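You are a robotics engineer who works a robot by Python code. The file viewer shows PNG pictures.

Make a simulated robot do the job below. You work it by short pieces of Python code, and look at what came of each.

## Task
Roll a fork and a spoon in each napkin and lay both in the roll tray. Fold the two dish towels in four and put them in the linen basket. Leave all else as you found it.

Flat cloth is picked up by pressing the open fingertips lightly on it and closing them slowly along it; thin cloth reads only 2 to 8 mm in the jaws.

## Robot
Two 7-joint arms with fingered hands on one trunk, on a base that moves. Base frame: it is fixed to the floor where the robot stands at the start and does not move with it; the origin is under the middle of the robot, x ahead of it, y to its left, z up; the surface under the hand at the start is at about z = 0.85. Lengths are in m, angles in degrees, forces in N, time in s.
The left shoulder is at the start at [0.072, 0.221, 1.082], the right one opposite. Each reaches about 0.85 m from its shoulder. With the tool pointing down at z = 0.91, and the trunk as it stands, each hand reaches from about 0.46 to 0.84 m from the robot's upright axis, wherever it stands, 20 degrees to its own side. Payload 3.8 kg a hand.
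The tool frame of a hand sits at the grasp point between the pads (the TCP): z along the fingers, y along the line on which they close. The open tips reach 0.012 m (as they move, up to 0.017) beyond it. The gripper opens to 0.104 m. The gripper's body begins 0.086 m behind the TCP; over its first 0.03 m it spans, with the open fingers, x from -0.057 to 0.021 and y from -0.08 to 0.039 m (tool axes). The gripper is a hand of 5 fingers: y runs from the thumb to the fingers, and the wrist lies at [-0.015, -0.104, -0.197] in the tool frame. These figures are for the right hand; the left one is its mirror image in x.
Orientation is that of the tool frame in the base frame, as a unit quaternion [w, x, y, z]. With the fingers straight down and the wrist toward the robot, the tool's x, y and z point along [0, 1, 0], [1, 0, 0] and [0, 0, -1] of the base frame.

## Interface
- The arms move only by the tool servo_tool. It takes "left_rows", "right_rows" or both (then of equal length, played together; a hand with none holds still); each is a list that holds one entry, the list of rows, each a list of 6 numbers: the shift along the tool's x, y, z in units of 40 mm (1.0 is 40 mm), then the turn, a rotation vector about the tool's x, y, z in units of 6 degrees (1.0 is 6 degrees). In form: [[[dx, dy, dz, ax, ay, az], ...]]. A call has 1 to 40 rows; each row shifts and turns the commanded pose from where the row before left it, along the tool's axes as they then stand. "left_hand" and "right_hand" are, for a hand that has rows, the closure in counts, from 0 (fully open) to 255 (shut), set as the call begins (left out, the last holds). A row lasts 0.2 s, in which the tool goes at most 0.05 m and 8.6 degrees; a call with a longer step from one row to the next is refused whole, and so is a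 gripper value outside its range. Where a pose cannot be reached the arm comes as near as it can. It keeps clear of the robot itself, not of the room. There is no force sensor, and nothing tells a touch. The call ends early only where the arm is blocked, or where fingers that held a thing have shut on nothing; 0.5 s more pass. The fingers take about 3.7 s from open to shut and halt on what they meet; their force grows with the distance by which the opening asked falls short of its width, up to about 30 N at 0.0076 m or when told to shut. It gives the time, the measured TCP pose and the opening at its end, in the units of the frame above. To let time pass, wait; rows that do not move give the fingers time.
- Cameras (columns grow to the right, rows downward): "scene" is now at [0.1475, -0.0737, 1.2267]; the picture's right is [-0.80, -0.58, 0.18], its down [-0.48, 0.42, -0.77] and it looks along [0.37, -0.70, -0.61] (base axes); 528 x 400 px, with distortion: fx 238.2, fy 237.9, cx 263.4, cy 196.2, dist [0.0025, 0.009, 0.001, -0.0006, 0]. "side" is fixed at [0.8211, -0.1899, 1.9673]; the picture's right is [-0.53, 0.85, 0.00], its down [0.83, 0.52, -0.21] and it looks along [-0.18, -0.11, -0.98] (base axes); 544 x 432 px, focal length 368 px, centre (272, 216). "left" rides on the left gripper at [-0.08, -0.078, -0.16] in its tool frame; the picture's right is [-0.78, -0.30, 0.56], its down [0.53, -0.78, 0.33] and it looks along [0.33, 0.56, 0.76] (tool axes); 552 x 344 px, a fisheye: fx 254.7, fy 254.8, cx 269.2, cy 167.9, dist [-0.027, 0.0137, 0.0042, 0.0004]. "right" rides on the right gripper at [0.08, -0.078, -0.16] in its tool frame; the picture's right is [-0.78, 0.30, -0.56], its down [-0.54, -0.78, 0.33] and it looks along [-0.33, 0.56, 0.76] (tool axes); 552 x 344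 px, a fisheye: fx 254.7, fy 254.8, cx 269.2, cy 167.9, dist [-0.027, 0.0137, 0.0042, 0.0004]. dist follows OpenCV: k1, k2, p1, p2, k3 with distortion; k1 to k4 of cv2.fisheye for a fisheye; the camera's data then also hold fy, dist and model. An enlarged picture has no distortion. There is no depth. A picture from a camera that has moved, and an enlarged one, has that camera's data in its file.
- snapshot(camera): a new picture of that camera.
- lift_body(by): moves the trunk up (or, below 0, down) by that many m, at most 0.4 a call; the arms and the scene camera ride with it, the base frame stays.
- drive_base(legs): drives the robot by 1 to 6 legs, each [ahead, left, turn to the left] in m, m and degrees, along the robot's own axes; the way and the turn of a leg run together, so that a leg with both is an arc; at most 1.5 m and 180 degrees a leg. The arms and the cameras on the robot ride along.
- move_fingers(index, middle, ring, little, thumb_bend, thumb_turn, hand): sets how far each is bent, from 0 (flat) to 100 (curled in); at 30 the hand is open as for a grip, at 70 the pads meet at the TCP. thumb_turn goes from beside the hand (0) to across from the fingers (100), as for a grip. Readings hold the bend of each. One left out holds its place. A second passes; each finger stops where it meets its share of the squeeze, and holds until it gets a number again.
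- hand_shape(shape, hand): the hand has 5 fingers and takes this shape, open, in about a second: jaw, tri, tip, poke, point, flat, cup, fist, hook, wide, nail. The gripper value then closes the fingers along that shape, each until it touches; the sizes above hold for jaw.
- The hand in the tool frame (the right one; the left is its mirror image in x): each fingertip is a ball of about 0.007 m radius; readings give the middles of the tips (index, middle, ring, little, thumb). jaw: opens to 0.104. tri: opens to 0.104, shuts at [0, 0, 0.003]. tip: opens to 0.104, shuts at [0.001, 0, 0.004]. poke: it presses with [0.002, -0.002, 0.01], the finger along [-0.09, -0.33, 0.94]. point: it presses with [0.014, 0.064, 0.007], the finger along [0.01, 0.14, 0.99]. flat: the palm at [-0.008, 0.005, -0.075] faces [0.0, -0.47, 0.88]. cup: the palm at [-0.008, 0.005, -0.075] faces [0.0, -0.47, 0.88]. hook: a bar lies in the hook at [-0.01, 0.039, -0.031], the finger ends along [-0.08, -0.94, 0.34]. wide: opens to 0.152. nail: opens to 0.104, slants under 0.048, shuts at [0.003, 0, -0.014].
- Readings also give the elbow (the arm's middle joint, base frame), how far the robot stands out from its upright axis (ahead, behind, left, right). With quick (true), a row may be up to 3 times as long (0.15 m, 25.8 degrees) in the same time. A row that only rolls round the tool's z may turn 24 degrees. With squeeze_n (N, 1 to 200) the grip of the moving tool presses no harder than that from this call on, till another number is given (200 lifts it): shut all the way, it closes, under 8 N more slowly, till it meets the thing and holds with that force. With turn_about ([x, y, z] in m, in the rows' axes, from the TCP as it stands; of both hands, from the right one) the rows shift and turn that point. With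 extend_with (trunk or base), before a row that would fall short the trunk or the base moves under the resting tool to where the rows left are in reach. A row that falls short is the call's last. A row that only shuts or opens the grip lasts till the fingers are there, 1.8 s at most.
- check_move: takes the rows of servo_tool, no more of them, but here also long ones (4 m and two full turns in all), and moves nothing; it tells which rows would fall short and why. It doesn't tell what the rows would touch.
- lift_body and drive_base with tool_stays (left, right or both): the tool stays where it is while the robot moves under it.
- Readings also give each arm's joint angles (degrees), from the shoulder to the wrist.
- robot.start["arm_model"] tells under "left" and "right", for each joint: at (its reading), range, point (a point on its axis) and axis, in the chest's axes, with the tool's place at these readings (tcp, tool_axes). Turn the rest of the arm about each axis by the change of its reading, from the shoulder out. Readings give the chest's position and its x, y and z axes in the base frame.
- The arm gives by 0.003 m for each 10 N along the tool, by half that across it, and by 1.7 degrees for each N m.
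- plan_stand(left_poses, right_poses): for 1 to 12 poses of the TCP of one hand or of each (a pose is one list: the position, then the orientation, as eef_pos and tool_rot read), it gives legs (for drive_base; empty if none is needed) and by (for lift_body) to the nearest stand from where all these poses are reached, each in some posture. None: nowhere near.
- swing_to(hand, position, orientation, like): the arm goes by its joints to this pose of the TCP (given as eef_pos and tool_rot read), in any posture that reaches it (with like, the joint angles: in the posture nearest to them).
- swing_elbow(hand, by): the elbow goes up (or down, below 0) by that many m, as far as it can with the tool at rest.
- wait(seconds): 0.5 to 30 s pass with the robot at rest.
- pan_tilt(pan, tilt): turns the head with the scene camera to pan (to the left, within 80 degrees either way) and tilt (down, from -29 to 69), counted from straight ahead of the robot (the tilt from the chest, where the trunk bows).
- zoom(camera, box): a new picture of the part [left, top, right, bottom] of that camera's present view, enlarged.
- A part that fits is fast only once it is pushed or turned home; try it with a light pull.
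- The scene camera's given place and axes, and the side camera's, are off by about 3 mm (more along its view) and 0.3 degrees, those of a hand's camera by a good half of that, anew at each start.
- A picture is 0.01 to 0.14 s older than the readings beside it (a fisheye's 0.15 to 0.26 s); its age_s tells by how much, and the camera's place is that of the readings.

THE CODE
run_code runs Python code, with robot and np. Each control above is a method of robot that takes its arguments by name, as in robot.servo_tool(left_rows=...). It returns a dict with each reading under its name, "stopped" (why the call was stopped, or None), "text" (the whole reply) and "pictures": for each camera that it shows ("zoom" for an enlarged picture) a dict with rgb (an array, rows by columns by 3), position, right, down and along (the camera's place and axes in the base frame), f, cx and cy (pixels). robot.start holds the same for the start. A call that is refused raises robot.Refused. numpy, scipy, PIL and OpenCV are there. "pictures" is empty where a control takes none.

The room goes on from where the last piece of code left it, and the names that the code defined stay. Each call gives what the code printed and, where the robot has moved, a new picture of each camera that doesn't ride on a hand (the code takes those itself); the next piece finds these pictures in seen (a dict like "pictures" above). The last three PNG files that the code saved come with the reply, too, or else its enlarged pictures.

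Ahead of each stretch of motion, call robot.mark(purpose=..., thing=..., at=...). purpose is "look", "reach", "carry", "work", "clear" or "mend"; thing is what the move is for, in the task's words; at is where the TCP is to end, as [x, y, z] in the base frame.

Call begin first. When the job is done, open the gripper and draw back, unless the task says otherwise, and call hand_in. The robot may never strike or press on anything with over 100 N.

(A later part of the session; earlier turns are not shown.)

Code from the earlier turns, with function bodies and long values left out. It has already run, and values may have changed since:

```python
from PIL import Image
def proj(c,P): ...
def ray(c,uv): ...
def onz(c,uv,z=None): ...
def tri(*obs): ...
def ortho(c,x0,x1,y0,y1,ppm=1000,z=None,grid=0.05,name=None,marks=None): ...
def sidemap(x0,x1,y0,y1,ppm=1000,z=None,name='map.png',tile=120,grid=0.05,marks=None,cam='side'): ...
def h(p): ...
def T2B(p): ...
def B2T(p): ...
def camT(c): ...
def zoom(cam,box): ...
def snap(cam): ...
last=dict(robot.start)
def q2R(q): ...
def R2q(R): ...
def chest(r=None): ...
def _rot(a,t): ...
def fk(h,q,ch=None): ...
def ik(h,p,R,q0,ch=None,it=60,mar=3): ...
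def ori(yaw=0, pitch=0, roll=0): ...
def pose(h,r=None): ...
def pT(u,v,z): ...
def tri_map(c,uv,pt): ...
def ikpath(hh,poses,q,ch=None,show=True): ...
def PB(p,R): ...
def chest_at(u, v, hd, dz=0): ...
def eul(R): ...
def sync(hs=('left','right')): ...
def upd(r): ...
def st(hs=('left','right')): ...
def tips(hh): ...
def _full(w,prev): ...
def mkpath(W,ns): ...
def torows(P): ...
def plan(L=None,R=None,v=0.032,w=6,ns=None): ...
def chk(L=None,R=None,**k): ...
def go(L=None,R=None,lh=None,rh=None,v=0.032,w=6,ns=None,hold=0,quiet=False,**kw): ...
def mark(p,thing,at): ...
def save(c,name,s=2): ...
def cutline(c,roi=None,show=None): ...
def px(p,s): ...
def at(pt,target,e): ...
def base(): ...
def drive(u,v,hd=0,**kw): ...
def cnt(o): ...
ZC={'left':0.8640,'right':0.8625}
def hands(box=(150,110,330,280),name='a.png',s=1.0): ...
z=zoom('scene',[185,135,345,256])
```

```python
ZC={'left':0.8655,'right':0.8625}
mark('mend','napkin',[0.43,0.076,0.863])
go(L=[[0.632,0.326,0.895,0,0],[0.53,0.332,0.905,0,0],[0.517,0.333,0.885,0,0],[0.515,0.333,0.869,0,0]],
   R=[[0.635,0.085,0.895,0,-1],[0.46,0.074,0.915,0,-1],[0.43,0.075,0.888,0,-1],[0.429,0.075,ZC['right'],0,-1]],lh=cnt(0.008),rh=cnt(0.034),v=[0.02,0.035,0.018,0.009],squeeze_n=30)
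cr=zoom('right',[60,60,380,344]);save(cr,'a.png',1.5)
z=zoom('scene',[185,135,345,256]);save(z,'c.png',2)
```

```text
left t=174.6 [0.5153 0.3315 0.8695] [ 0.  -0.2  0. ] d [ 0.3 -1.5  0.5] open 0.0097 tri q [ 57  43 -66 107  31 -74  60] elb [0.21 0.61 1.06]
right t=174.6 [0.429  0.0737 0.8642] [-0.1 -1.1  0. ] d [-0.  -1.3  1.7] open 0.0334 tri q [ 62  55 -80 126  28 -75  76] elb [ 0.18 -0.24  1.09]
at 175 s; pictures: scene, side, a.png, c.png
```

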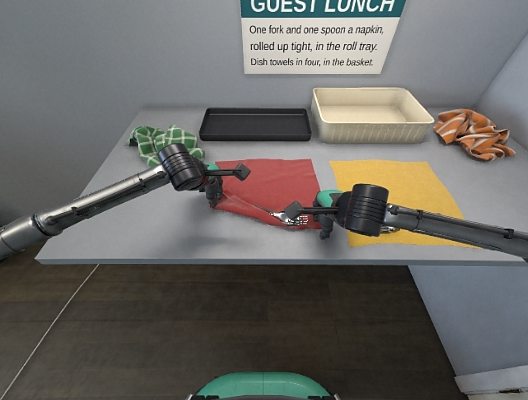

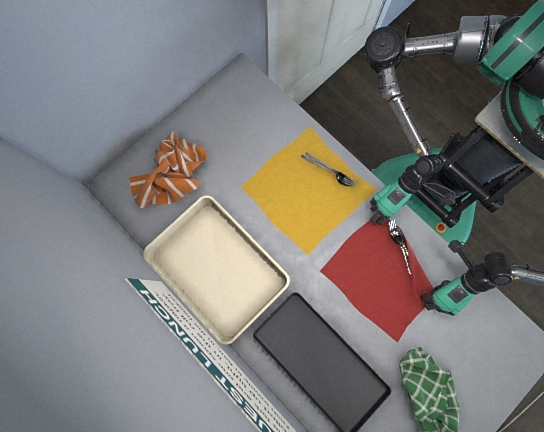

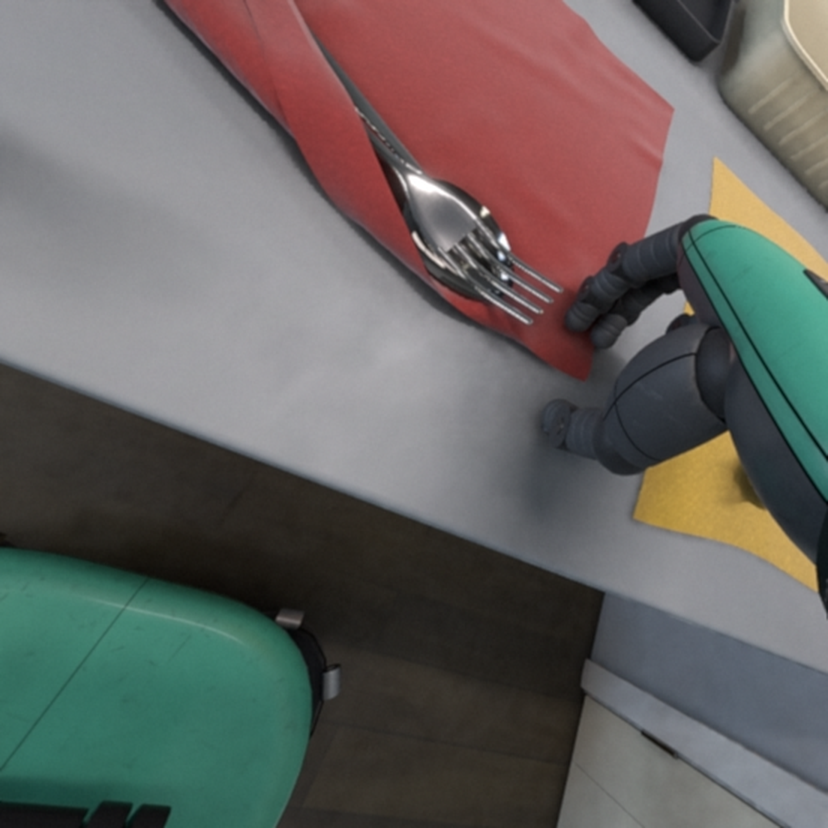

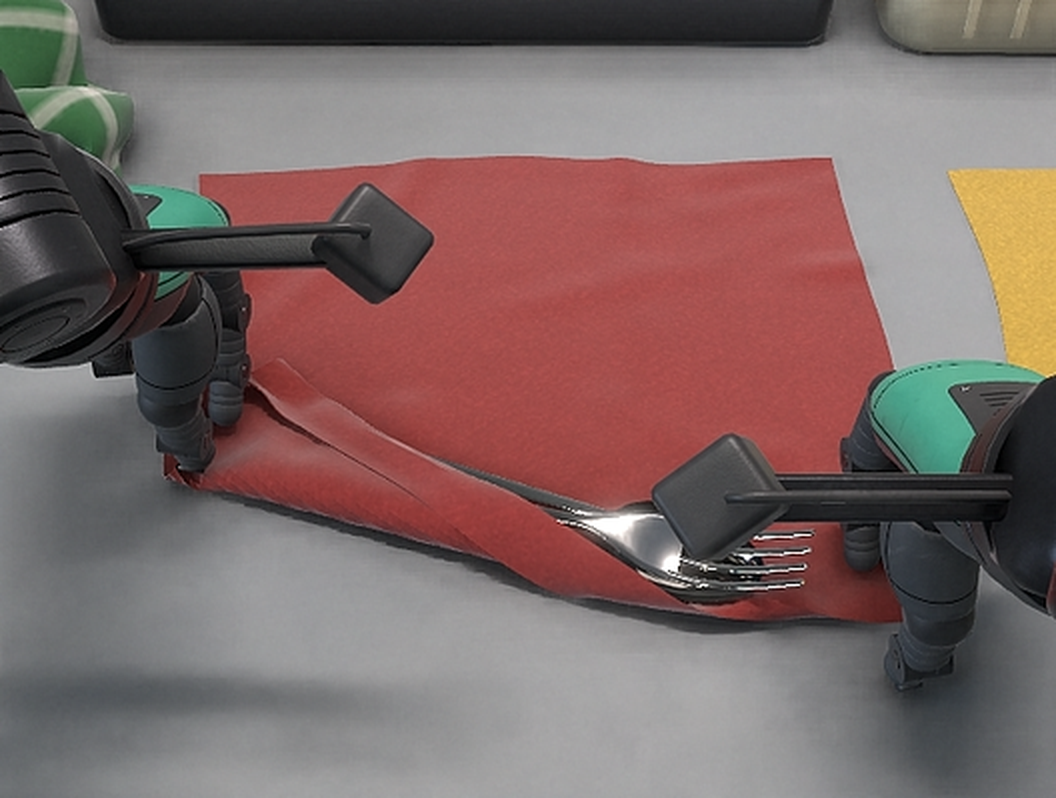

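```python
mark('mend','spoon',[0.51,0.145,0.867])
go(R=[[0.424,0.085,0.897,8,-2],[0.432,0.135,0.90,22,-2],[0.434,0.143,0.868,24,-2]],rh=cnt(0.066),v=[0.015,0.02,0.011],quiet=True)
go(R=[[0.475,0.152,0.868,20,-2],[0.513,0.152,0.868,16,-2]],v=0.01)
cr=zoom('right',[60,60,380,344]);save(cr,'a.png',1.5)
z=zoom('scene',[185,135,345,256]);save(z,'c.png',2)
```

```text
right t=179.6 [0.5125 0.1504 0.8682] [16.3 -1.9 -0.1] d [-0.5 -1.6  0.2] open 0.0672 tri q [ 68  39 -80 104  37 -63  56] elb [ 0.24 -0.18  1.09]
at 180 s; pictures: scene, side, a.png, c.png
```

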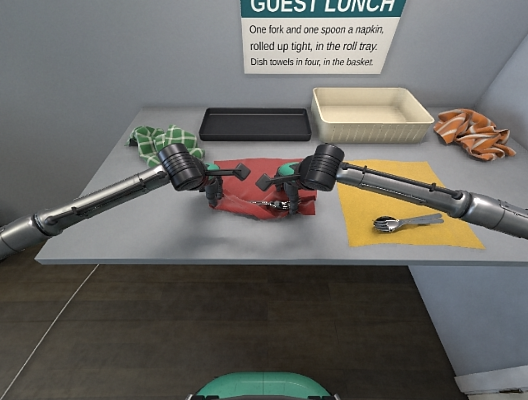

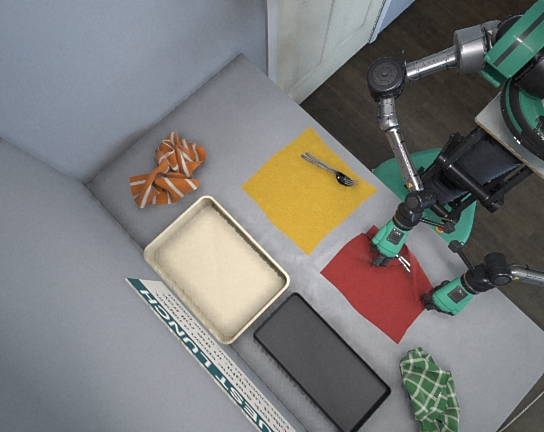

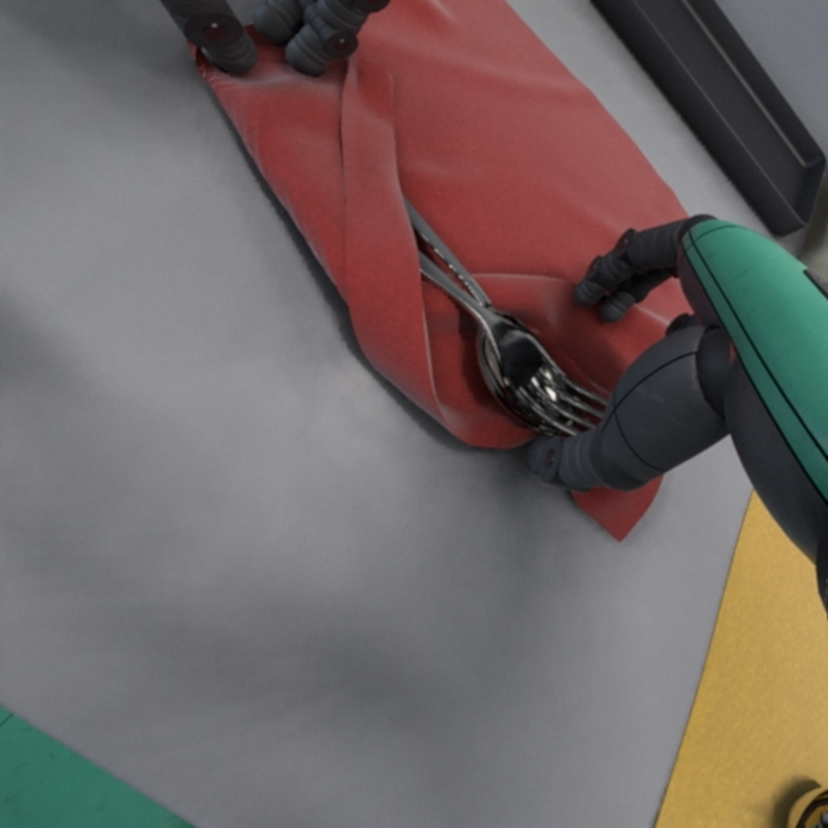

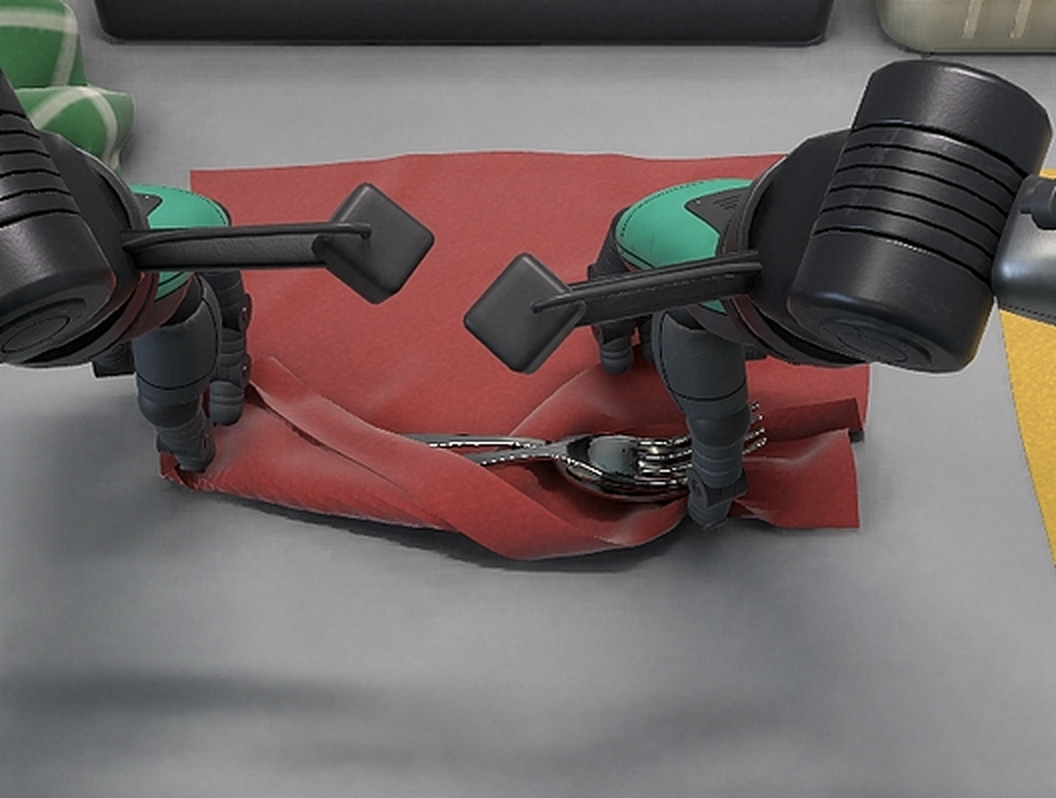

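```python
go(R=[[0.505,0.14,0.895,12,-2],[0.485,0.085,0.905,0,-1]],rh=cnt(0.03),v=[0.012,0.02])
fr=[];ts=[]
for i in range(3):
    r=robot.zoom(camera='scene',box=[205,185,325,235]);fr.append(r['pictures']['zoom']['rgb']);ts.append(r.get('time'))
    if i<2: r=upd(robot.wait(seconds=0.7))
print(ts,last['time'])
Image.fromarray(np.vstack([f[90:310] for f in fr])).resize((1056,1320),Image.LANCZOS).save('c.png')
cr=zoom('right',[60,60,380,344]);save(cr,'a.png',1.5)
```

```text
right t=181.3 [0.4854 0.0834 0.9044] [-0.1 -1.2  0.2] d [ 0.4 -1.6 -0.6] open 0.0292 tri q [ 69  50 -77 117  36 -76  70] elb [ 0.21 -0.22  1.1 ]
[None, None, None] 183.1
at 183 s; pictures: scene, side, c.png, a.png
```

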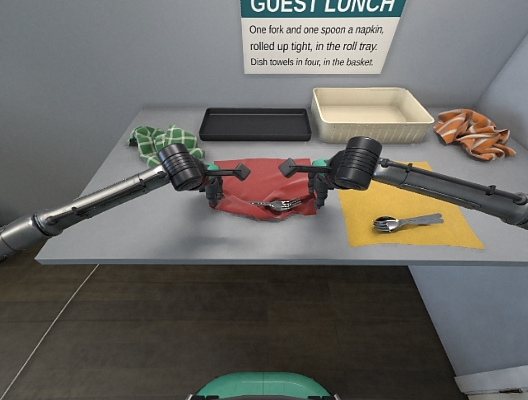

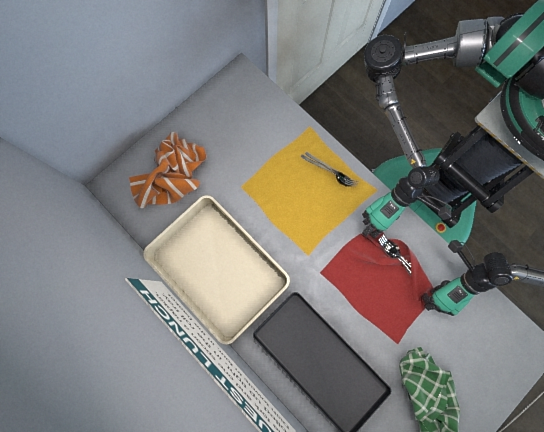

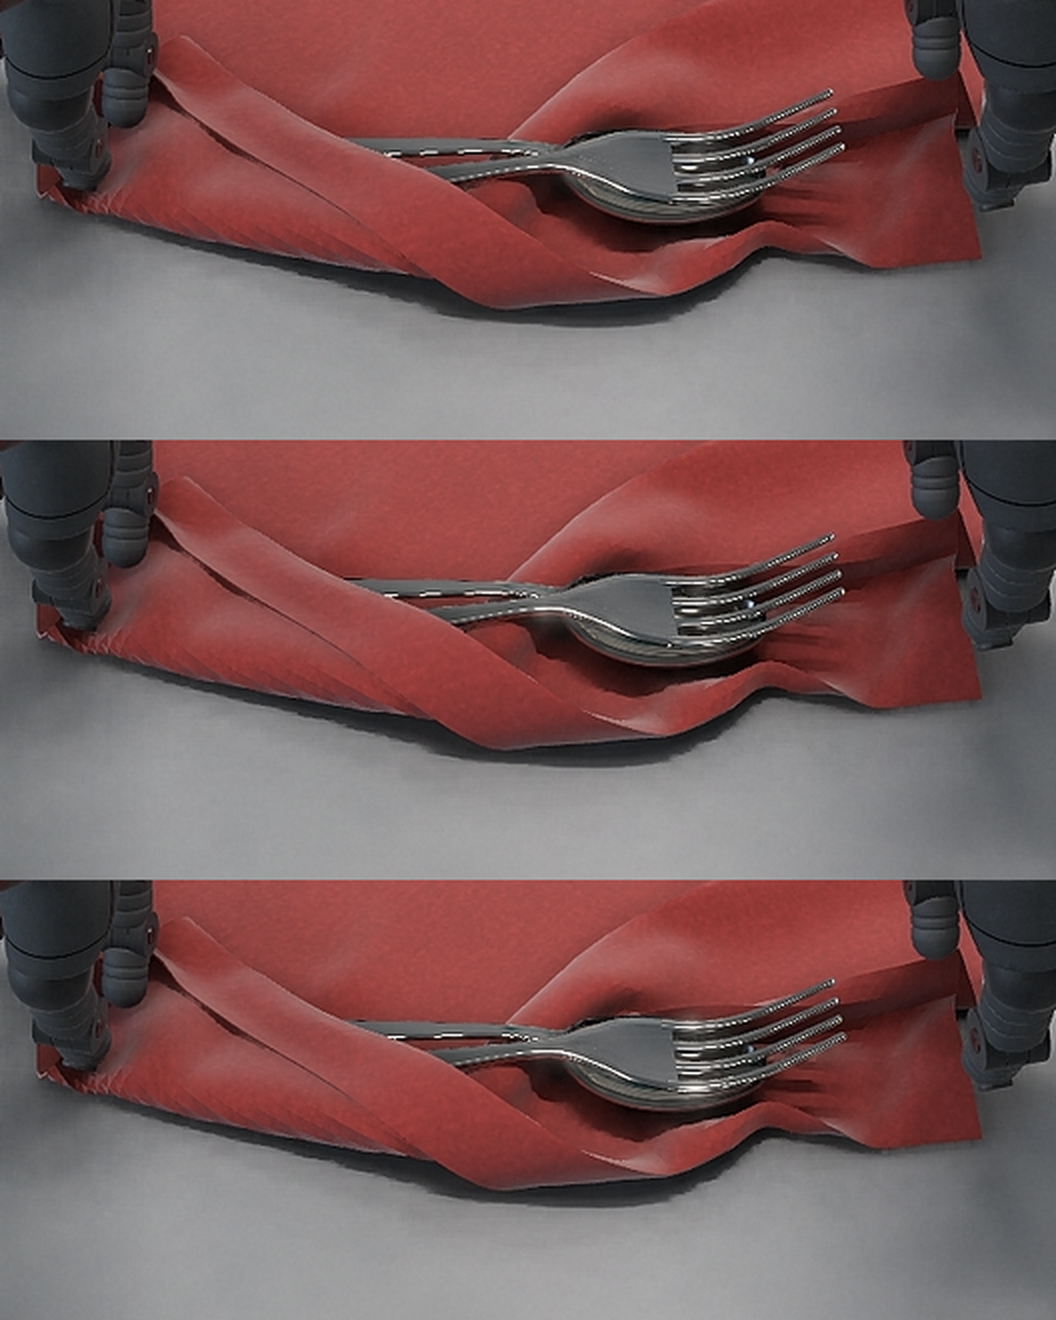

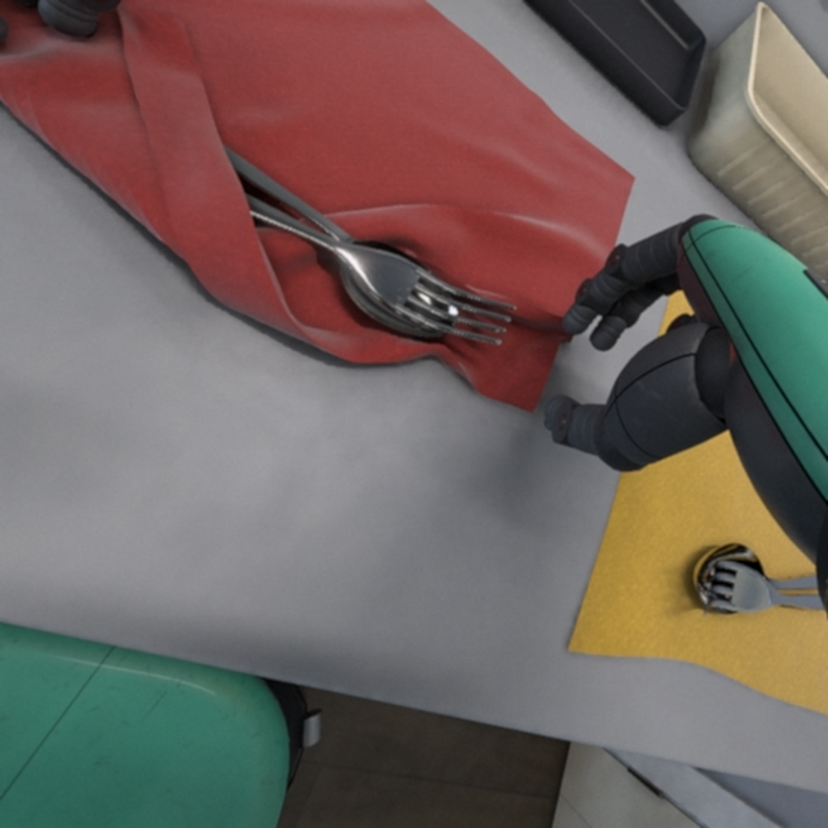

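```python
z2=zoom('side',[355,205,445,276]);z=zoom('scene',[225,178,325,232])
save(z2,'b.png',2);save(z,'c.png',2)
_=ortho(z2,0.43,0.58,0.04,0.30,ppm=4000,z=0.865,grid=0.02,name='m2.png')
```

```text
at 183 s; pictures: b.png, c.png, m2.png
```

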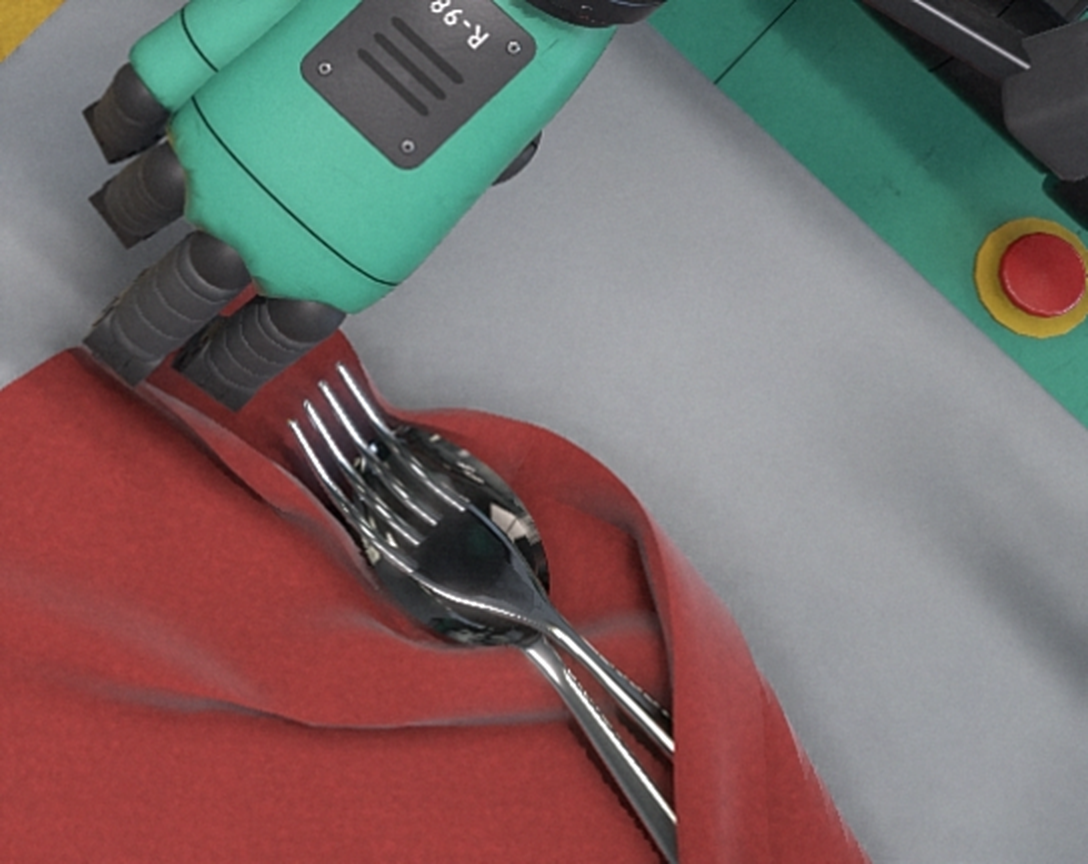

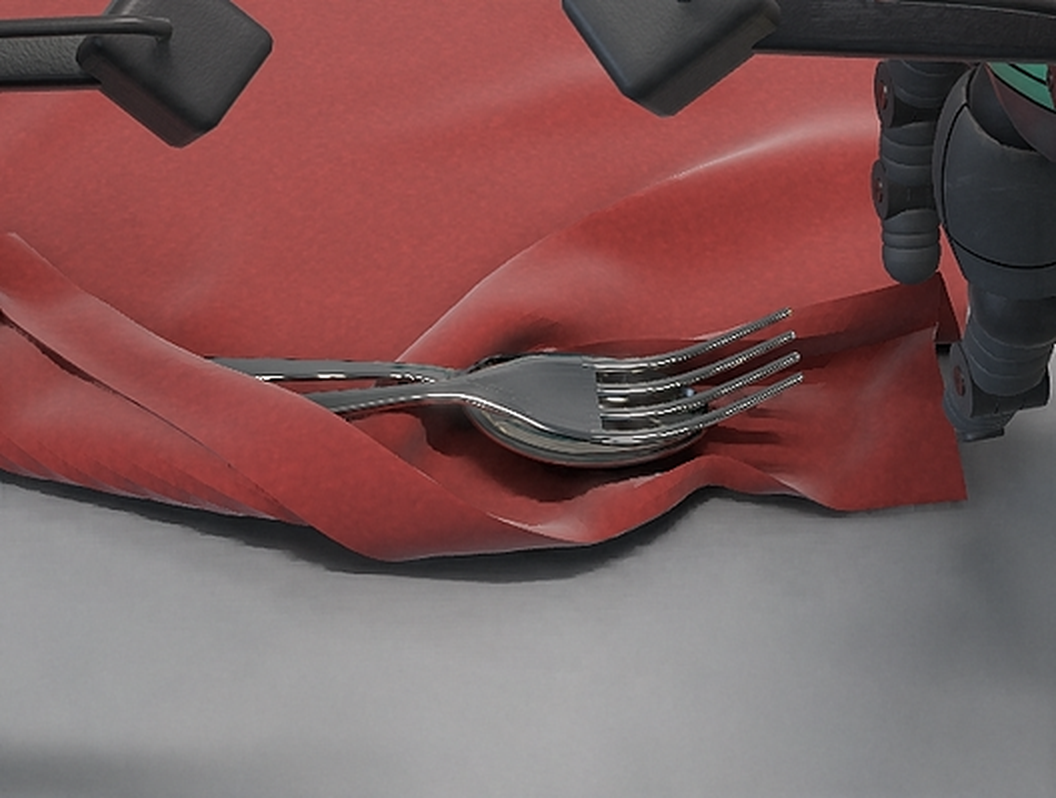

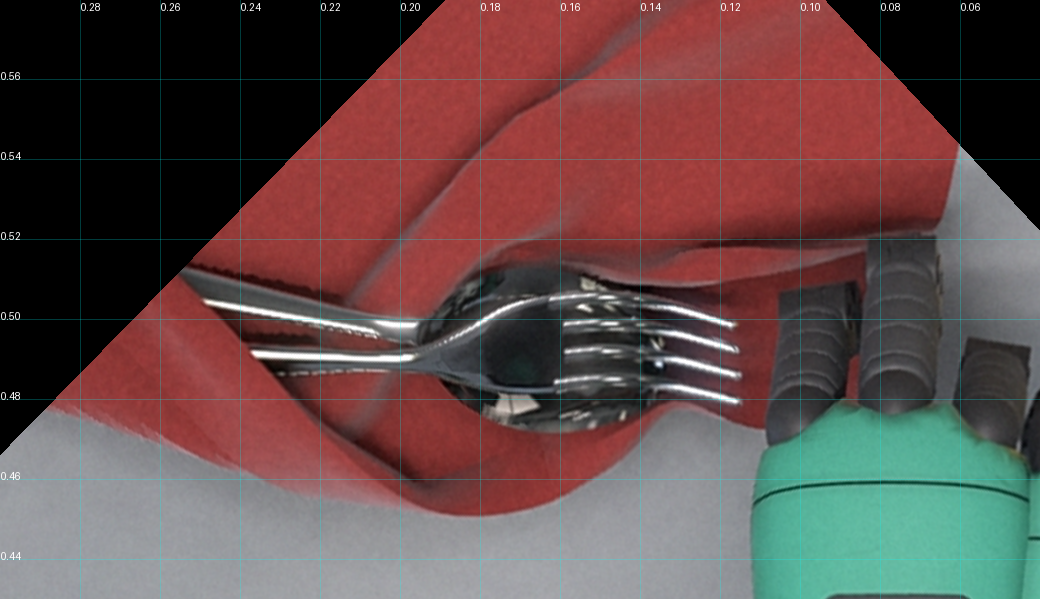

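```python
mark('mend','napkin',[0.481,0.089,0.863])
go(L=[[0.51,0.33,0.90,-5,0],[0.462,0.225,0.912,-36,0],[0.455,0.206,0.892,-40,0],[0.455,0.206,0.869,-40,0]],
   R=[[0.485,0.085,0.903,5,0],[0.482,0.088,0.893,23,0],[0.481,0.089,0.88,25,0],[0.481,0.089,ZC['right'],25,0]],lh=cnt(0.027),rh=cnt(0.027),v=[0.014,0.028,0.014,0.009])
_=hands((130,100,350,300),name='b.png')
go(L=[[0.452,0.208]],R=[[0.488,0.092]],lh=255,rh=255,ns=[8],squeeze_n=7)
for hh in ('left','right'): print(last[hh+'_fingertips'])
_=hands((130,100,350,300))
z=zoom('scene',[205,165,345,256]);save(z,'c.png',1.5)
```

```text
left t=186.7 [0.4551 0.203  0.8732] [-39.8  -0.6   0.3] d [ 0.1 -3.   4.2] open 0.0279 tri q [ 60  36 -72 109  43 -62  31] elb [0.23 0.57 1.05]
right t=186.7 [0.4816 0.0882 0.8642] [25.2 -0.3 -0.2] d [ 0.6 -0.8  1.7] open 0.0273 tri q [ 67  53 -80 112  46 -54  42] elb [ 0.2  -0.23  1.1 ]
left t=191.3 [0.4525 0.2057 0.8702] [-39.8  -0.1   0.1] d [ 0.5 -2.3  1.2] open 0.0 tri q [ 60  36 -72 109  44 -62  31] elb [0.23 0.58 1.05]
right t=191.3 [0.4881 0.0906 0.8647] [25.2 -0.2 -0.1] d [ 0.1 -1.4  2.2] open 0.0 tri q [ 68  52 -80 110  46 -54  41] elb [ 0.2  -0.23  1.1 ]
[[-0.0088, -0.001, 0.0028], [0.0085, 0.0039, 0.0063], [0.026, -0.0043, -0.0665], [0.0369, -0.0049, -0.0699], [-0.0005, -0.0066, 0.0039]]
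[[0.0096, -0.0024, 0.0033], [-0.0086, 0.0016, 0.0037], [-0.0255, -0.0037, -0.0648], [-0.0368, -0.006, -0.0705], [0.0, -0.0081, 0.003]]
at 191 s; pictures: scene, side, b.png, a.png, c.png
```

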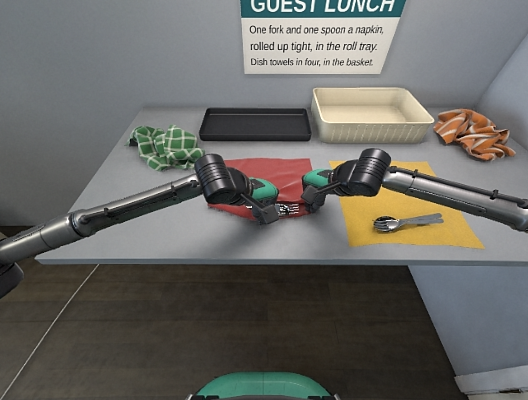

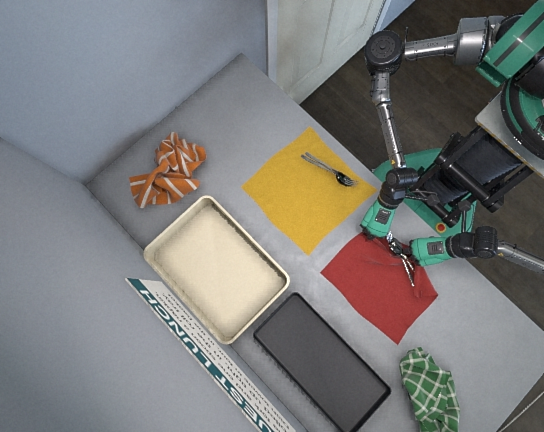

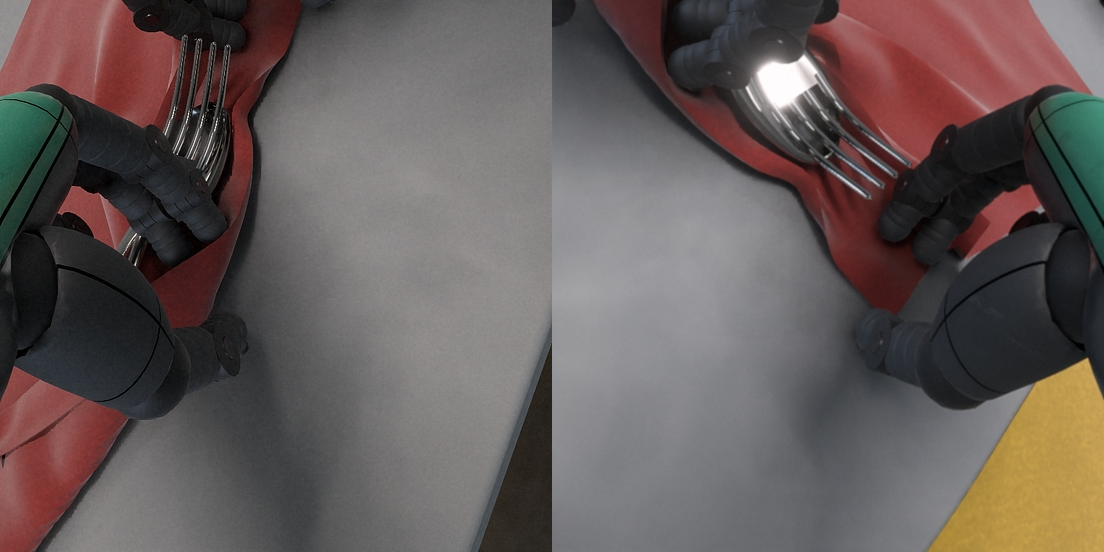

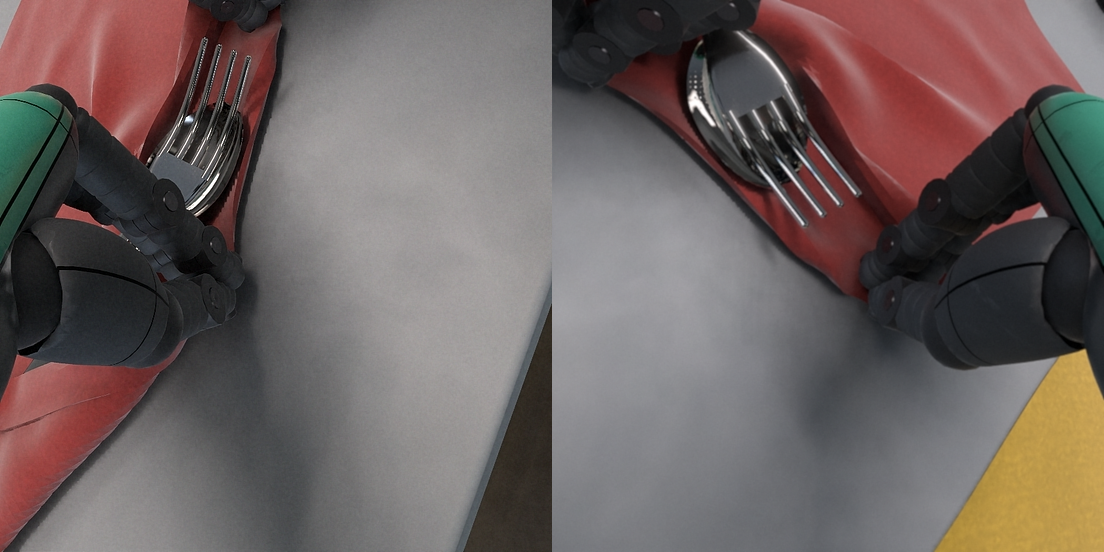

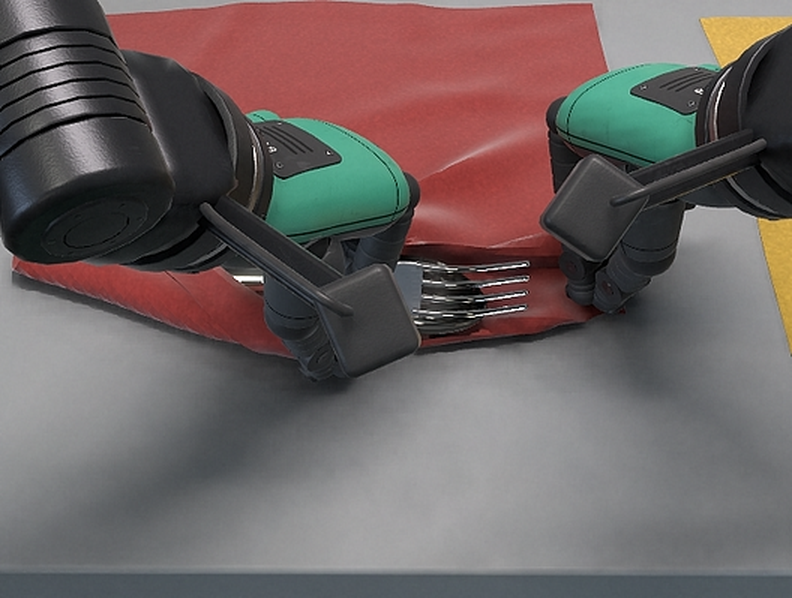

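```python
mark('work','napkin',[0.555,0.088,0.88])
go(L=[[0.448,0.208,0.885],[0.448,0.210,0.912]],R=[[0.470,0.089,0.882],[0.456,0.087,0.909]],lh=255,rh=255,v=0.007,squeeze_n=15)
_=hands((100,80,350,320))
z2=zoom('side',[355,195,465,282]);save(z2,'b.png',1.5)
z=zoom('scene',[195,165,345,266]);save(z,'c.png',1.5)
```

```text
left t=193.7 [0.4489 0.2077 0.9125] [-39.8  -0.1  -0. ] d [ 0.9 -2.3  0.5] open 0.0 tri q [ 63  37 -69 113  48 -68  31] elb [0.24 0.58 1.07]
right t=193.7 [0.4564 0.0854 0.9091] [25.3 -0.1 -0.1] d [ 0.4 -1.6  0.1] open 0.0 tri q [ 70  58 -77 121  49 -60  43] elb [ 0.19 -0.25  1.12]
at 194 s; pictures: scene, side, a.png, b.png, c.png
```

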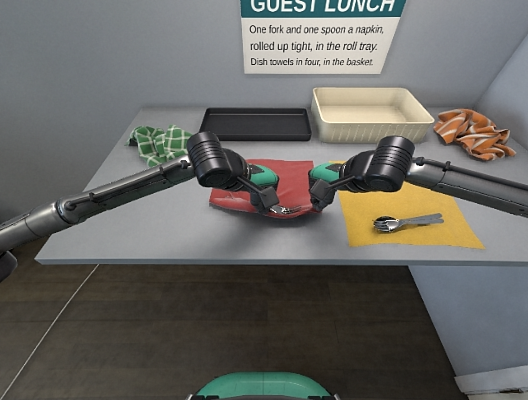

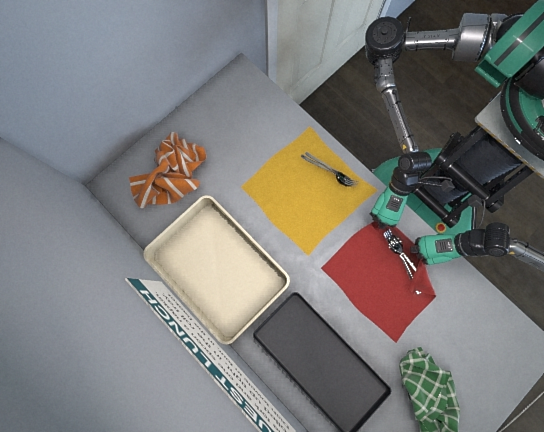

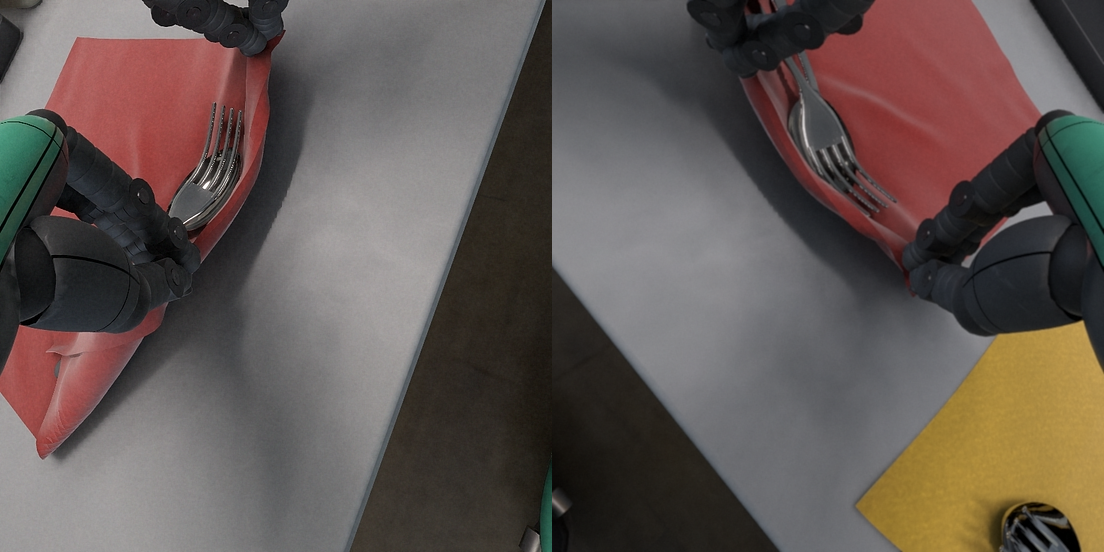

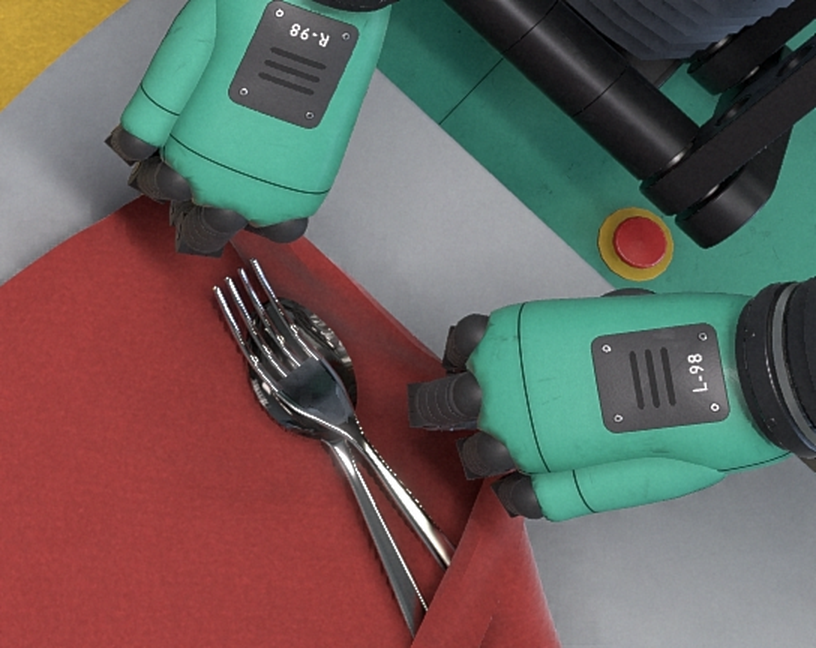

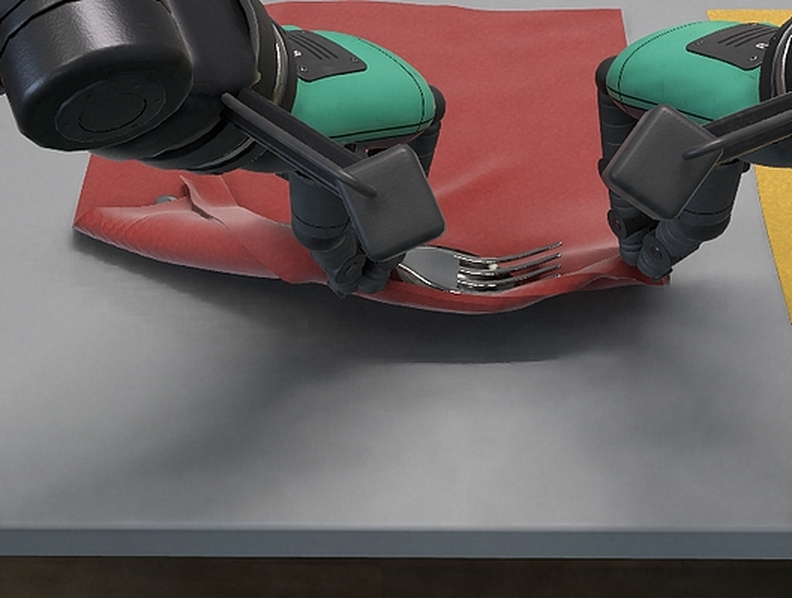

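```python
go(L=[[0.462,0.216,0.928,-40,0],[0.50,0.220,0.930,-40,5]],R=[[0.464,0.086,0.925,25,0],[0.50,0.088,0.927,25,5]],v=0.008)
_=hands((100,80,350,320))
z2=zoom('side',[350,195,460,282]);save(z2,'b.png',1.5)
z=zoom('scene',[195,155,345,256]);save(z,'c.png',1.5)
```

```text
left t=196.2 [0.5002 0.2175 0.9303] [-40.    4.8  -0.1] d [ 0.2 -2.5  0.3] open 0.0 tri q [ 69  31 -68  99  57 -70  22] elb [0.26 0.56 1.09]
right t=196.2 [0.5003 0.0867 0.9271] [25.1  4.7  0.2] d [ 0.3 -1.3  0.1] open 0.0 tri q [ 74  50 -75 108  59 -65  34] elb [ 0.22 -0.22  1.12]
at 196 s; pictures: scene, side, a.png, b.png, c.png
```

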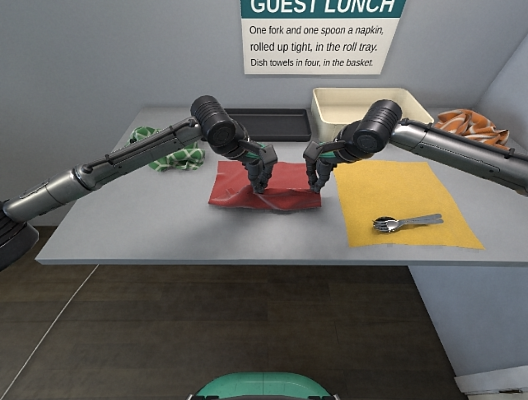

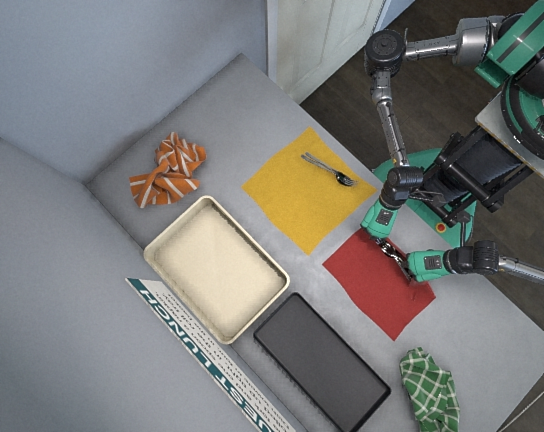

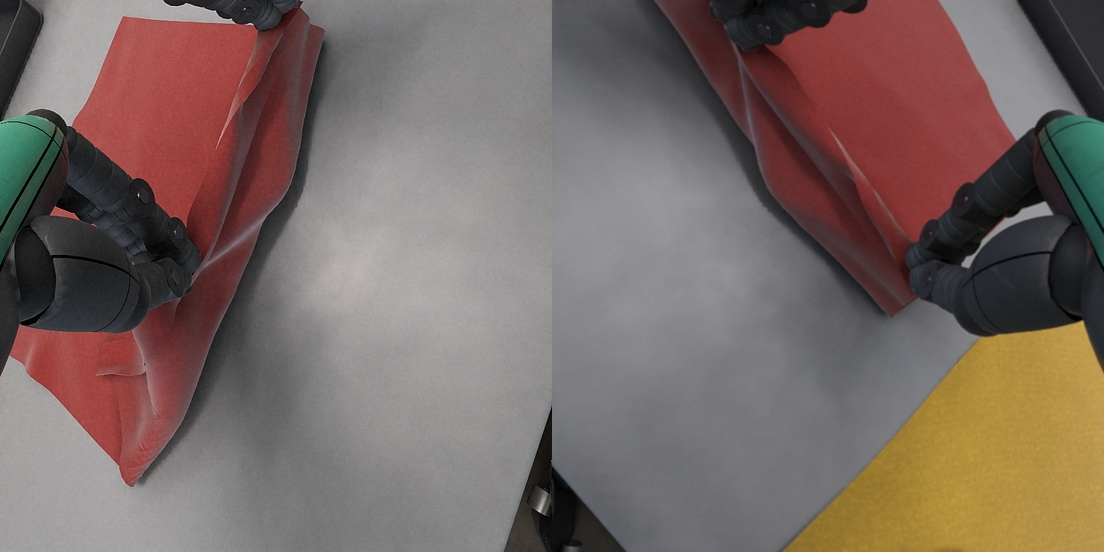

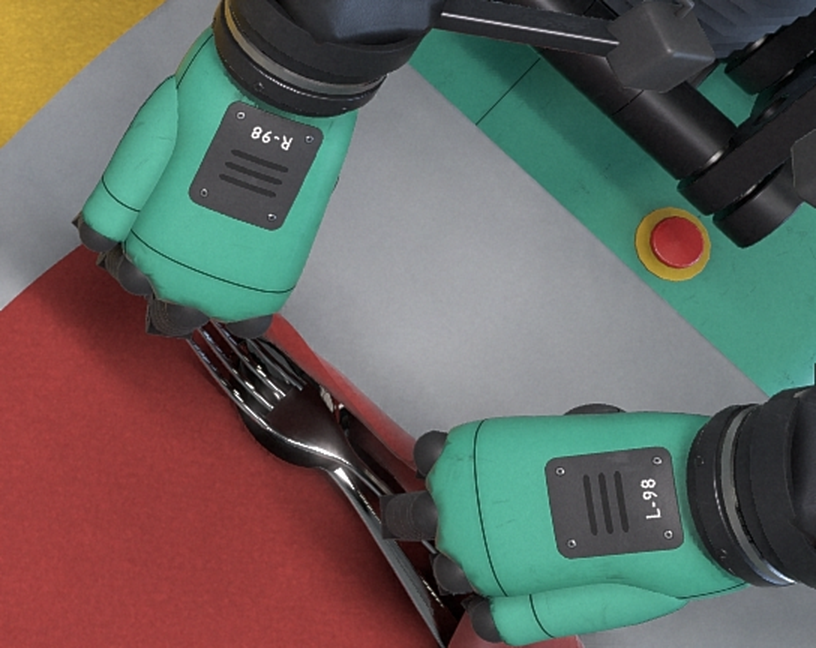

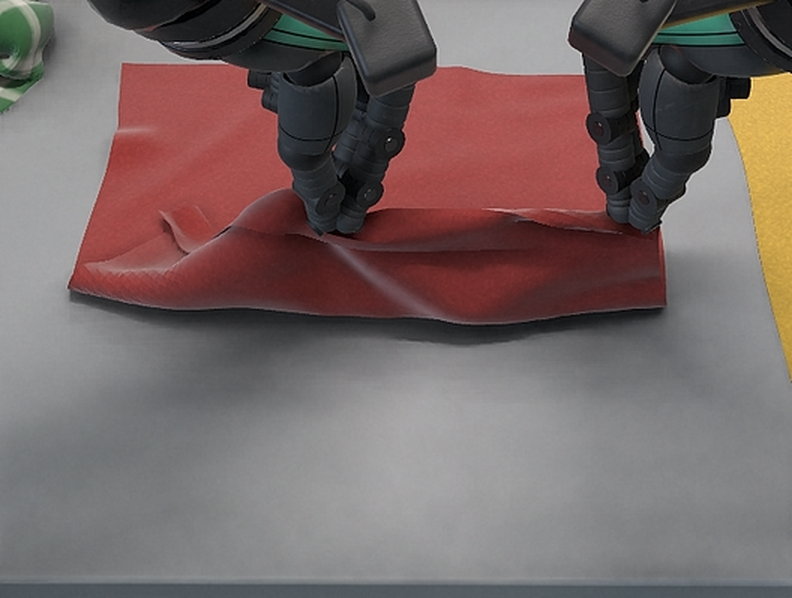

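```python
sd=snap('side');cL=onz(z,px((121,64),1.5),0.857);cR=onz(sd,(325.3,264),0.857);print(cL,cR)
go(L=[[0.538,0.222,0.912,-40,12],[0.560,0.224,0.885,-40,15],[0.553,0.225,0.878,-40,12]],R=[[0.538,0.087,0.909,25,12],[0.560,0.086,0.881,25,15],[0.553,0.086,0.874,25,12]],v=[0.011,0.009,0.004])
z=zoom('scene',[195,155,345,256]);save(z,'b.png',1.5)
_=hands((100,80,350,320))
```

```text
[0.68470865 0.34645004 0.857     ] [0.6663505  0.05413803 0.857     ]
left t=198.8 [0.5533 0.2215 0.8781] [-40.2  11.8   0. ] d [ 0.3 -3.5  0.1] open 0.0 tri q [ 70  20 -70  75  61 -69  10] elb [0.28 0.5  1.08]
right t=198.8 [0.5533 0.0864 0.874 ] [25.1 12.   0.4] d [0.3 0.4 0. ] open 0.0 tri q [ 74  37 -78  85  64 -64  23] elb [ 0.26 -0.17  1.11]
at 199 s; pictures: scene, side, b.png, a.png
```

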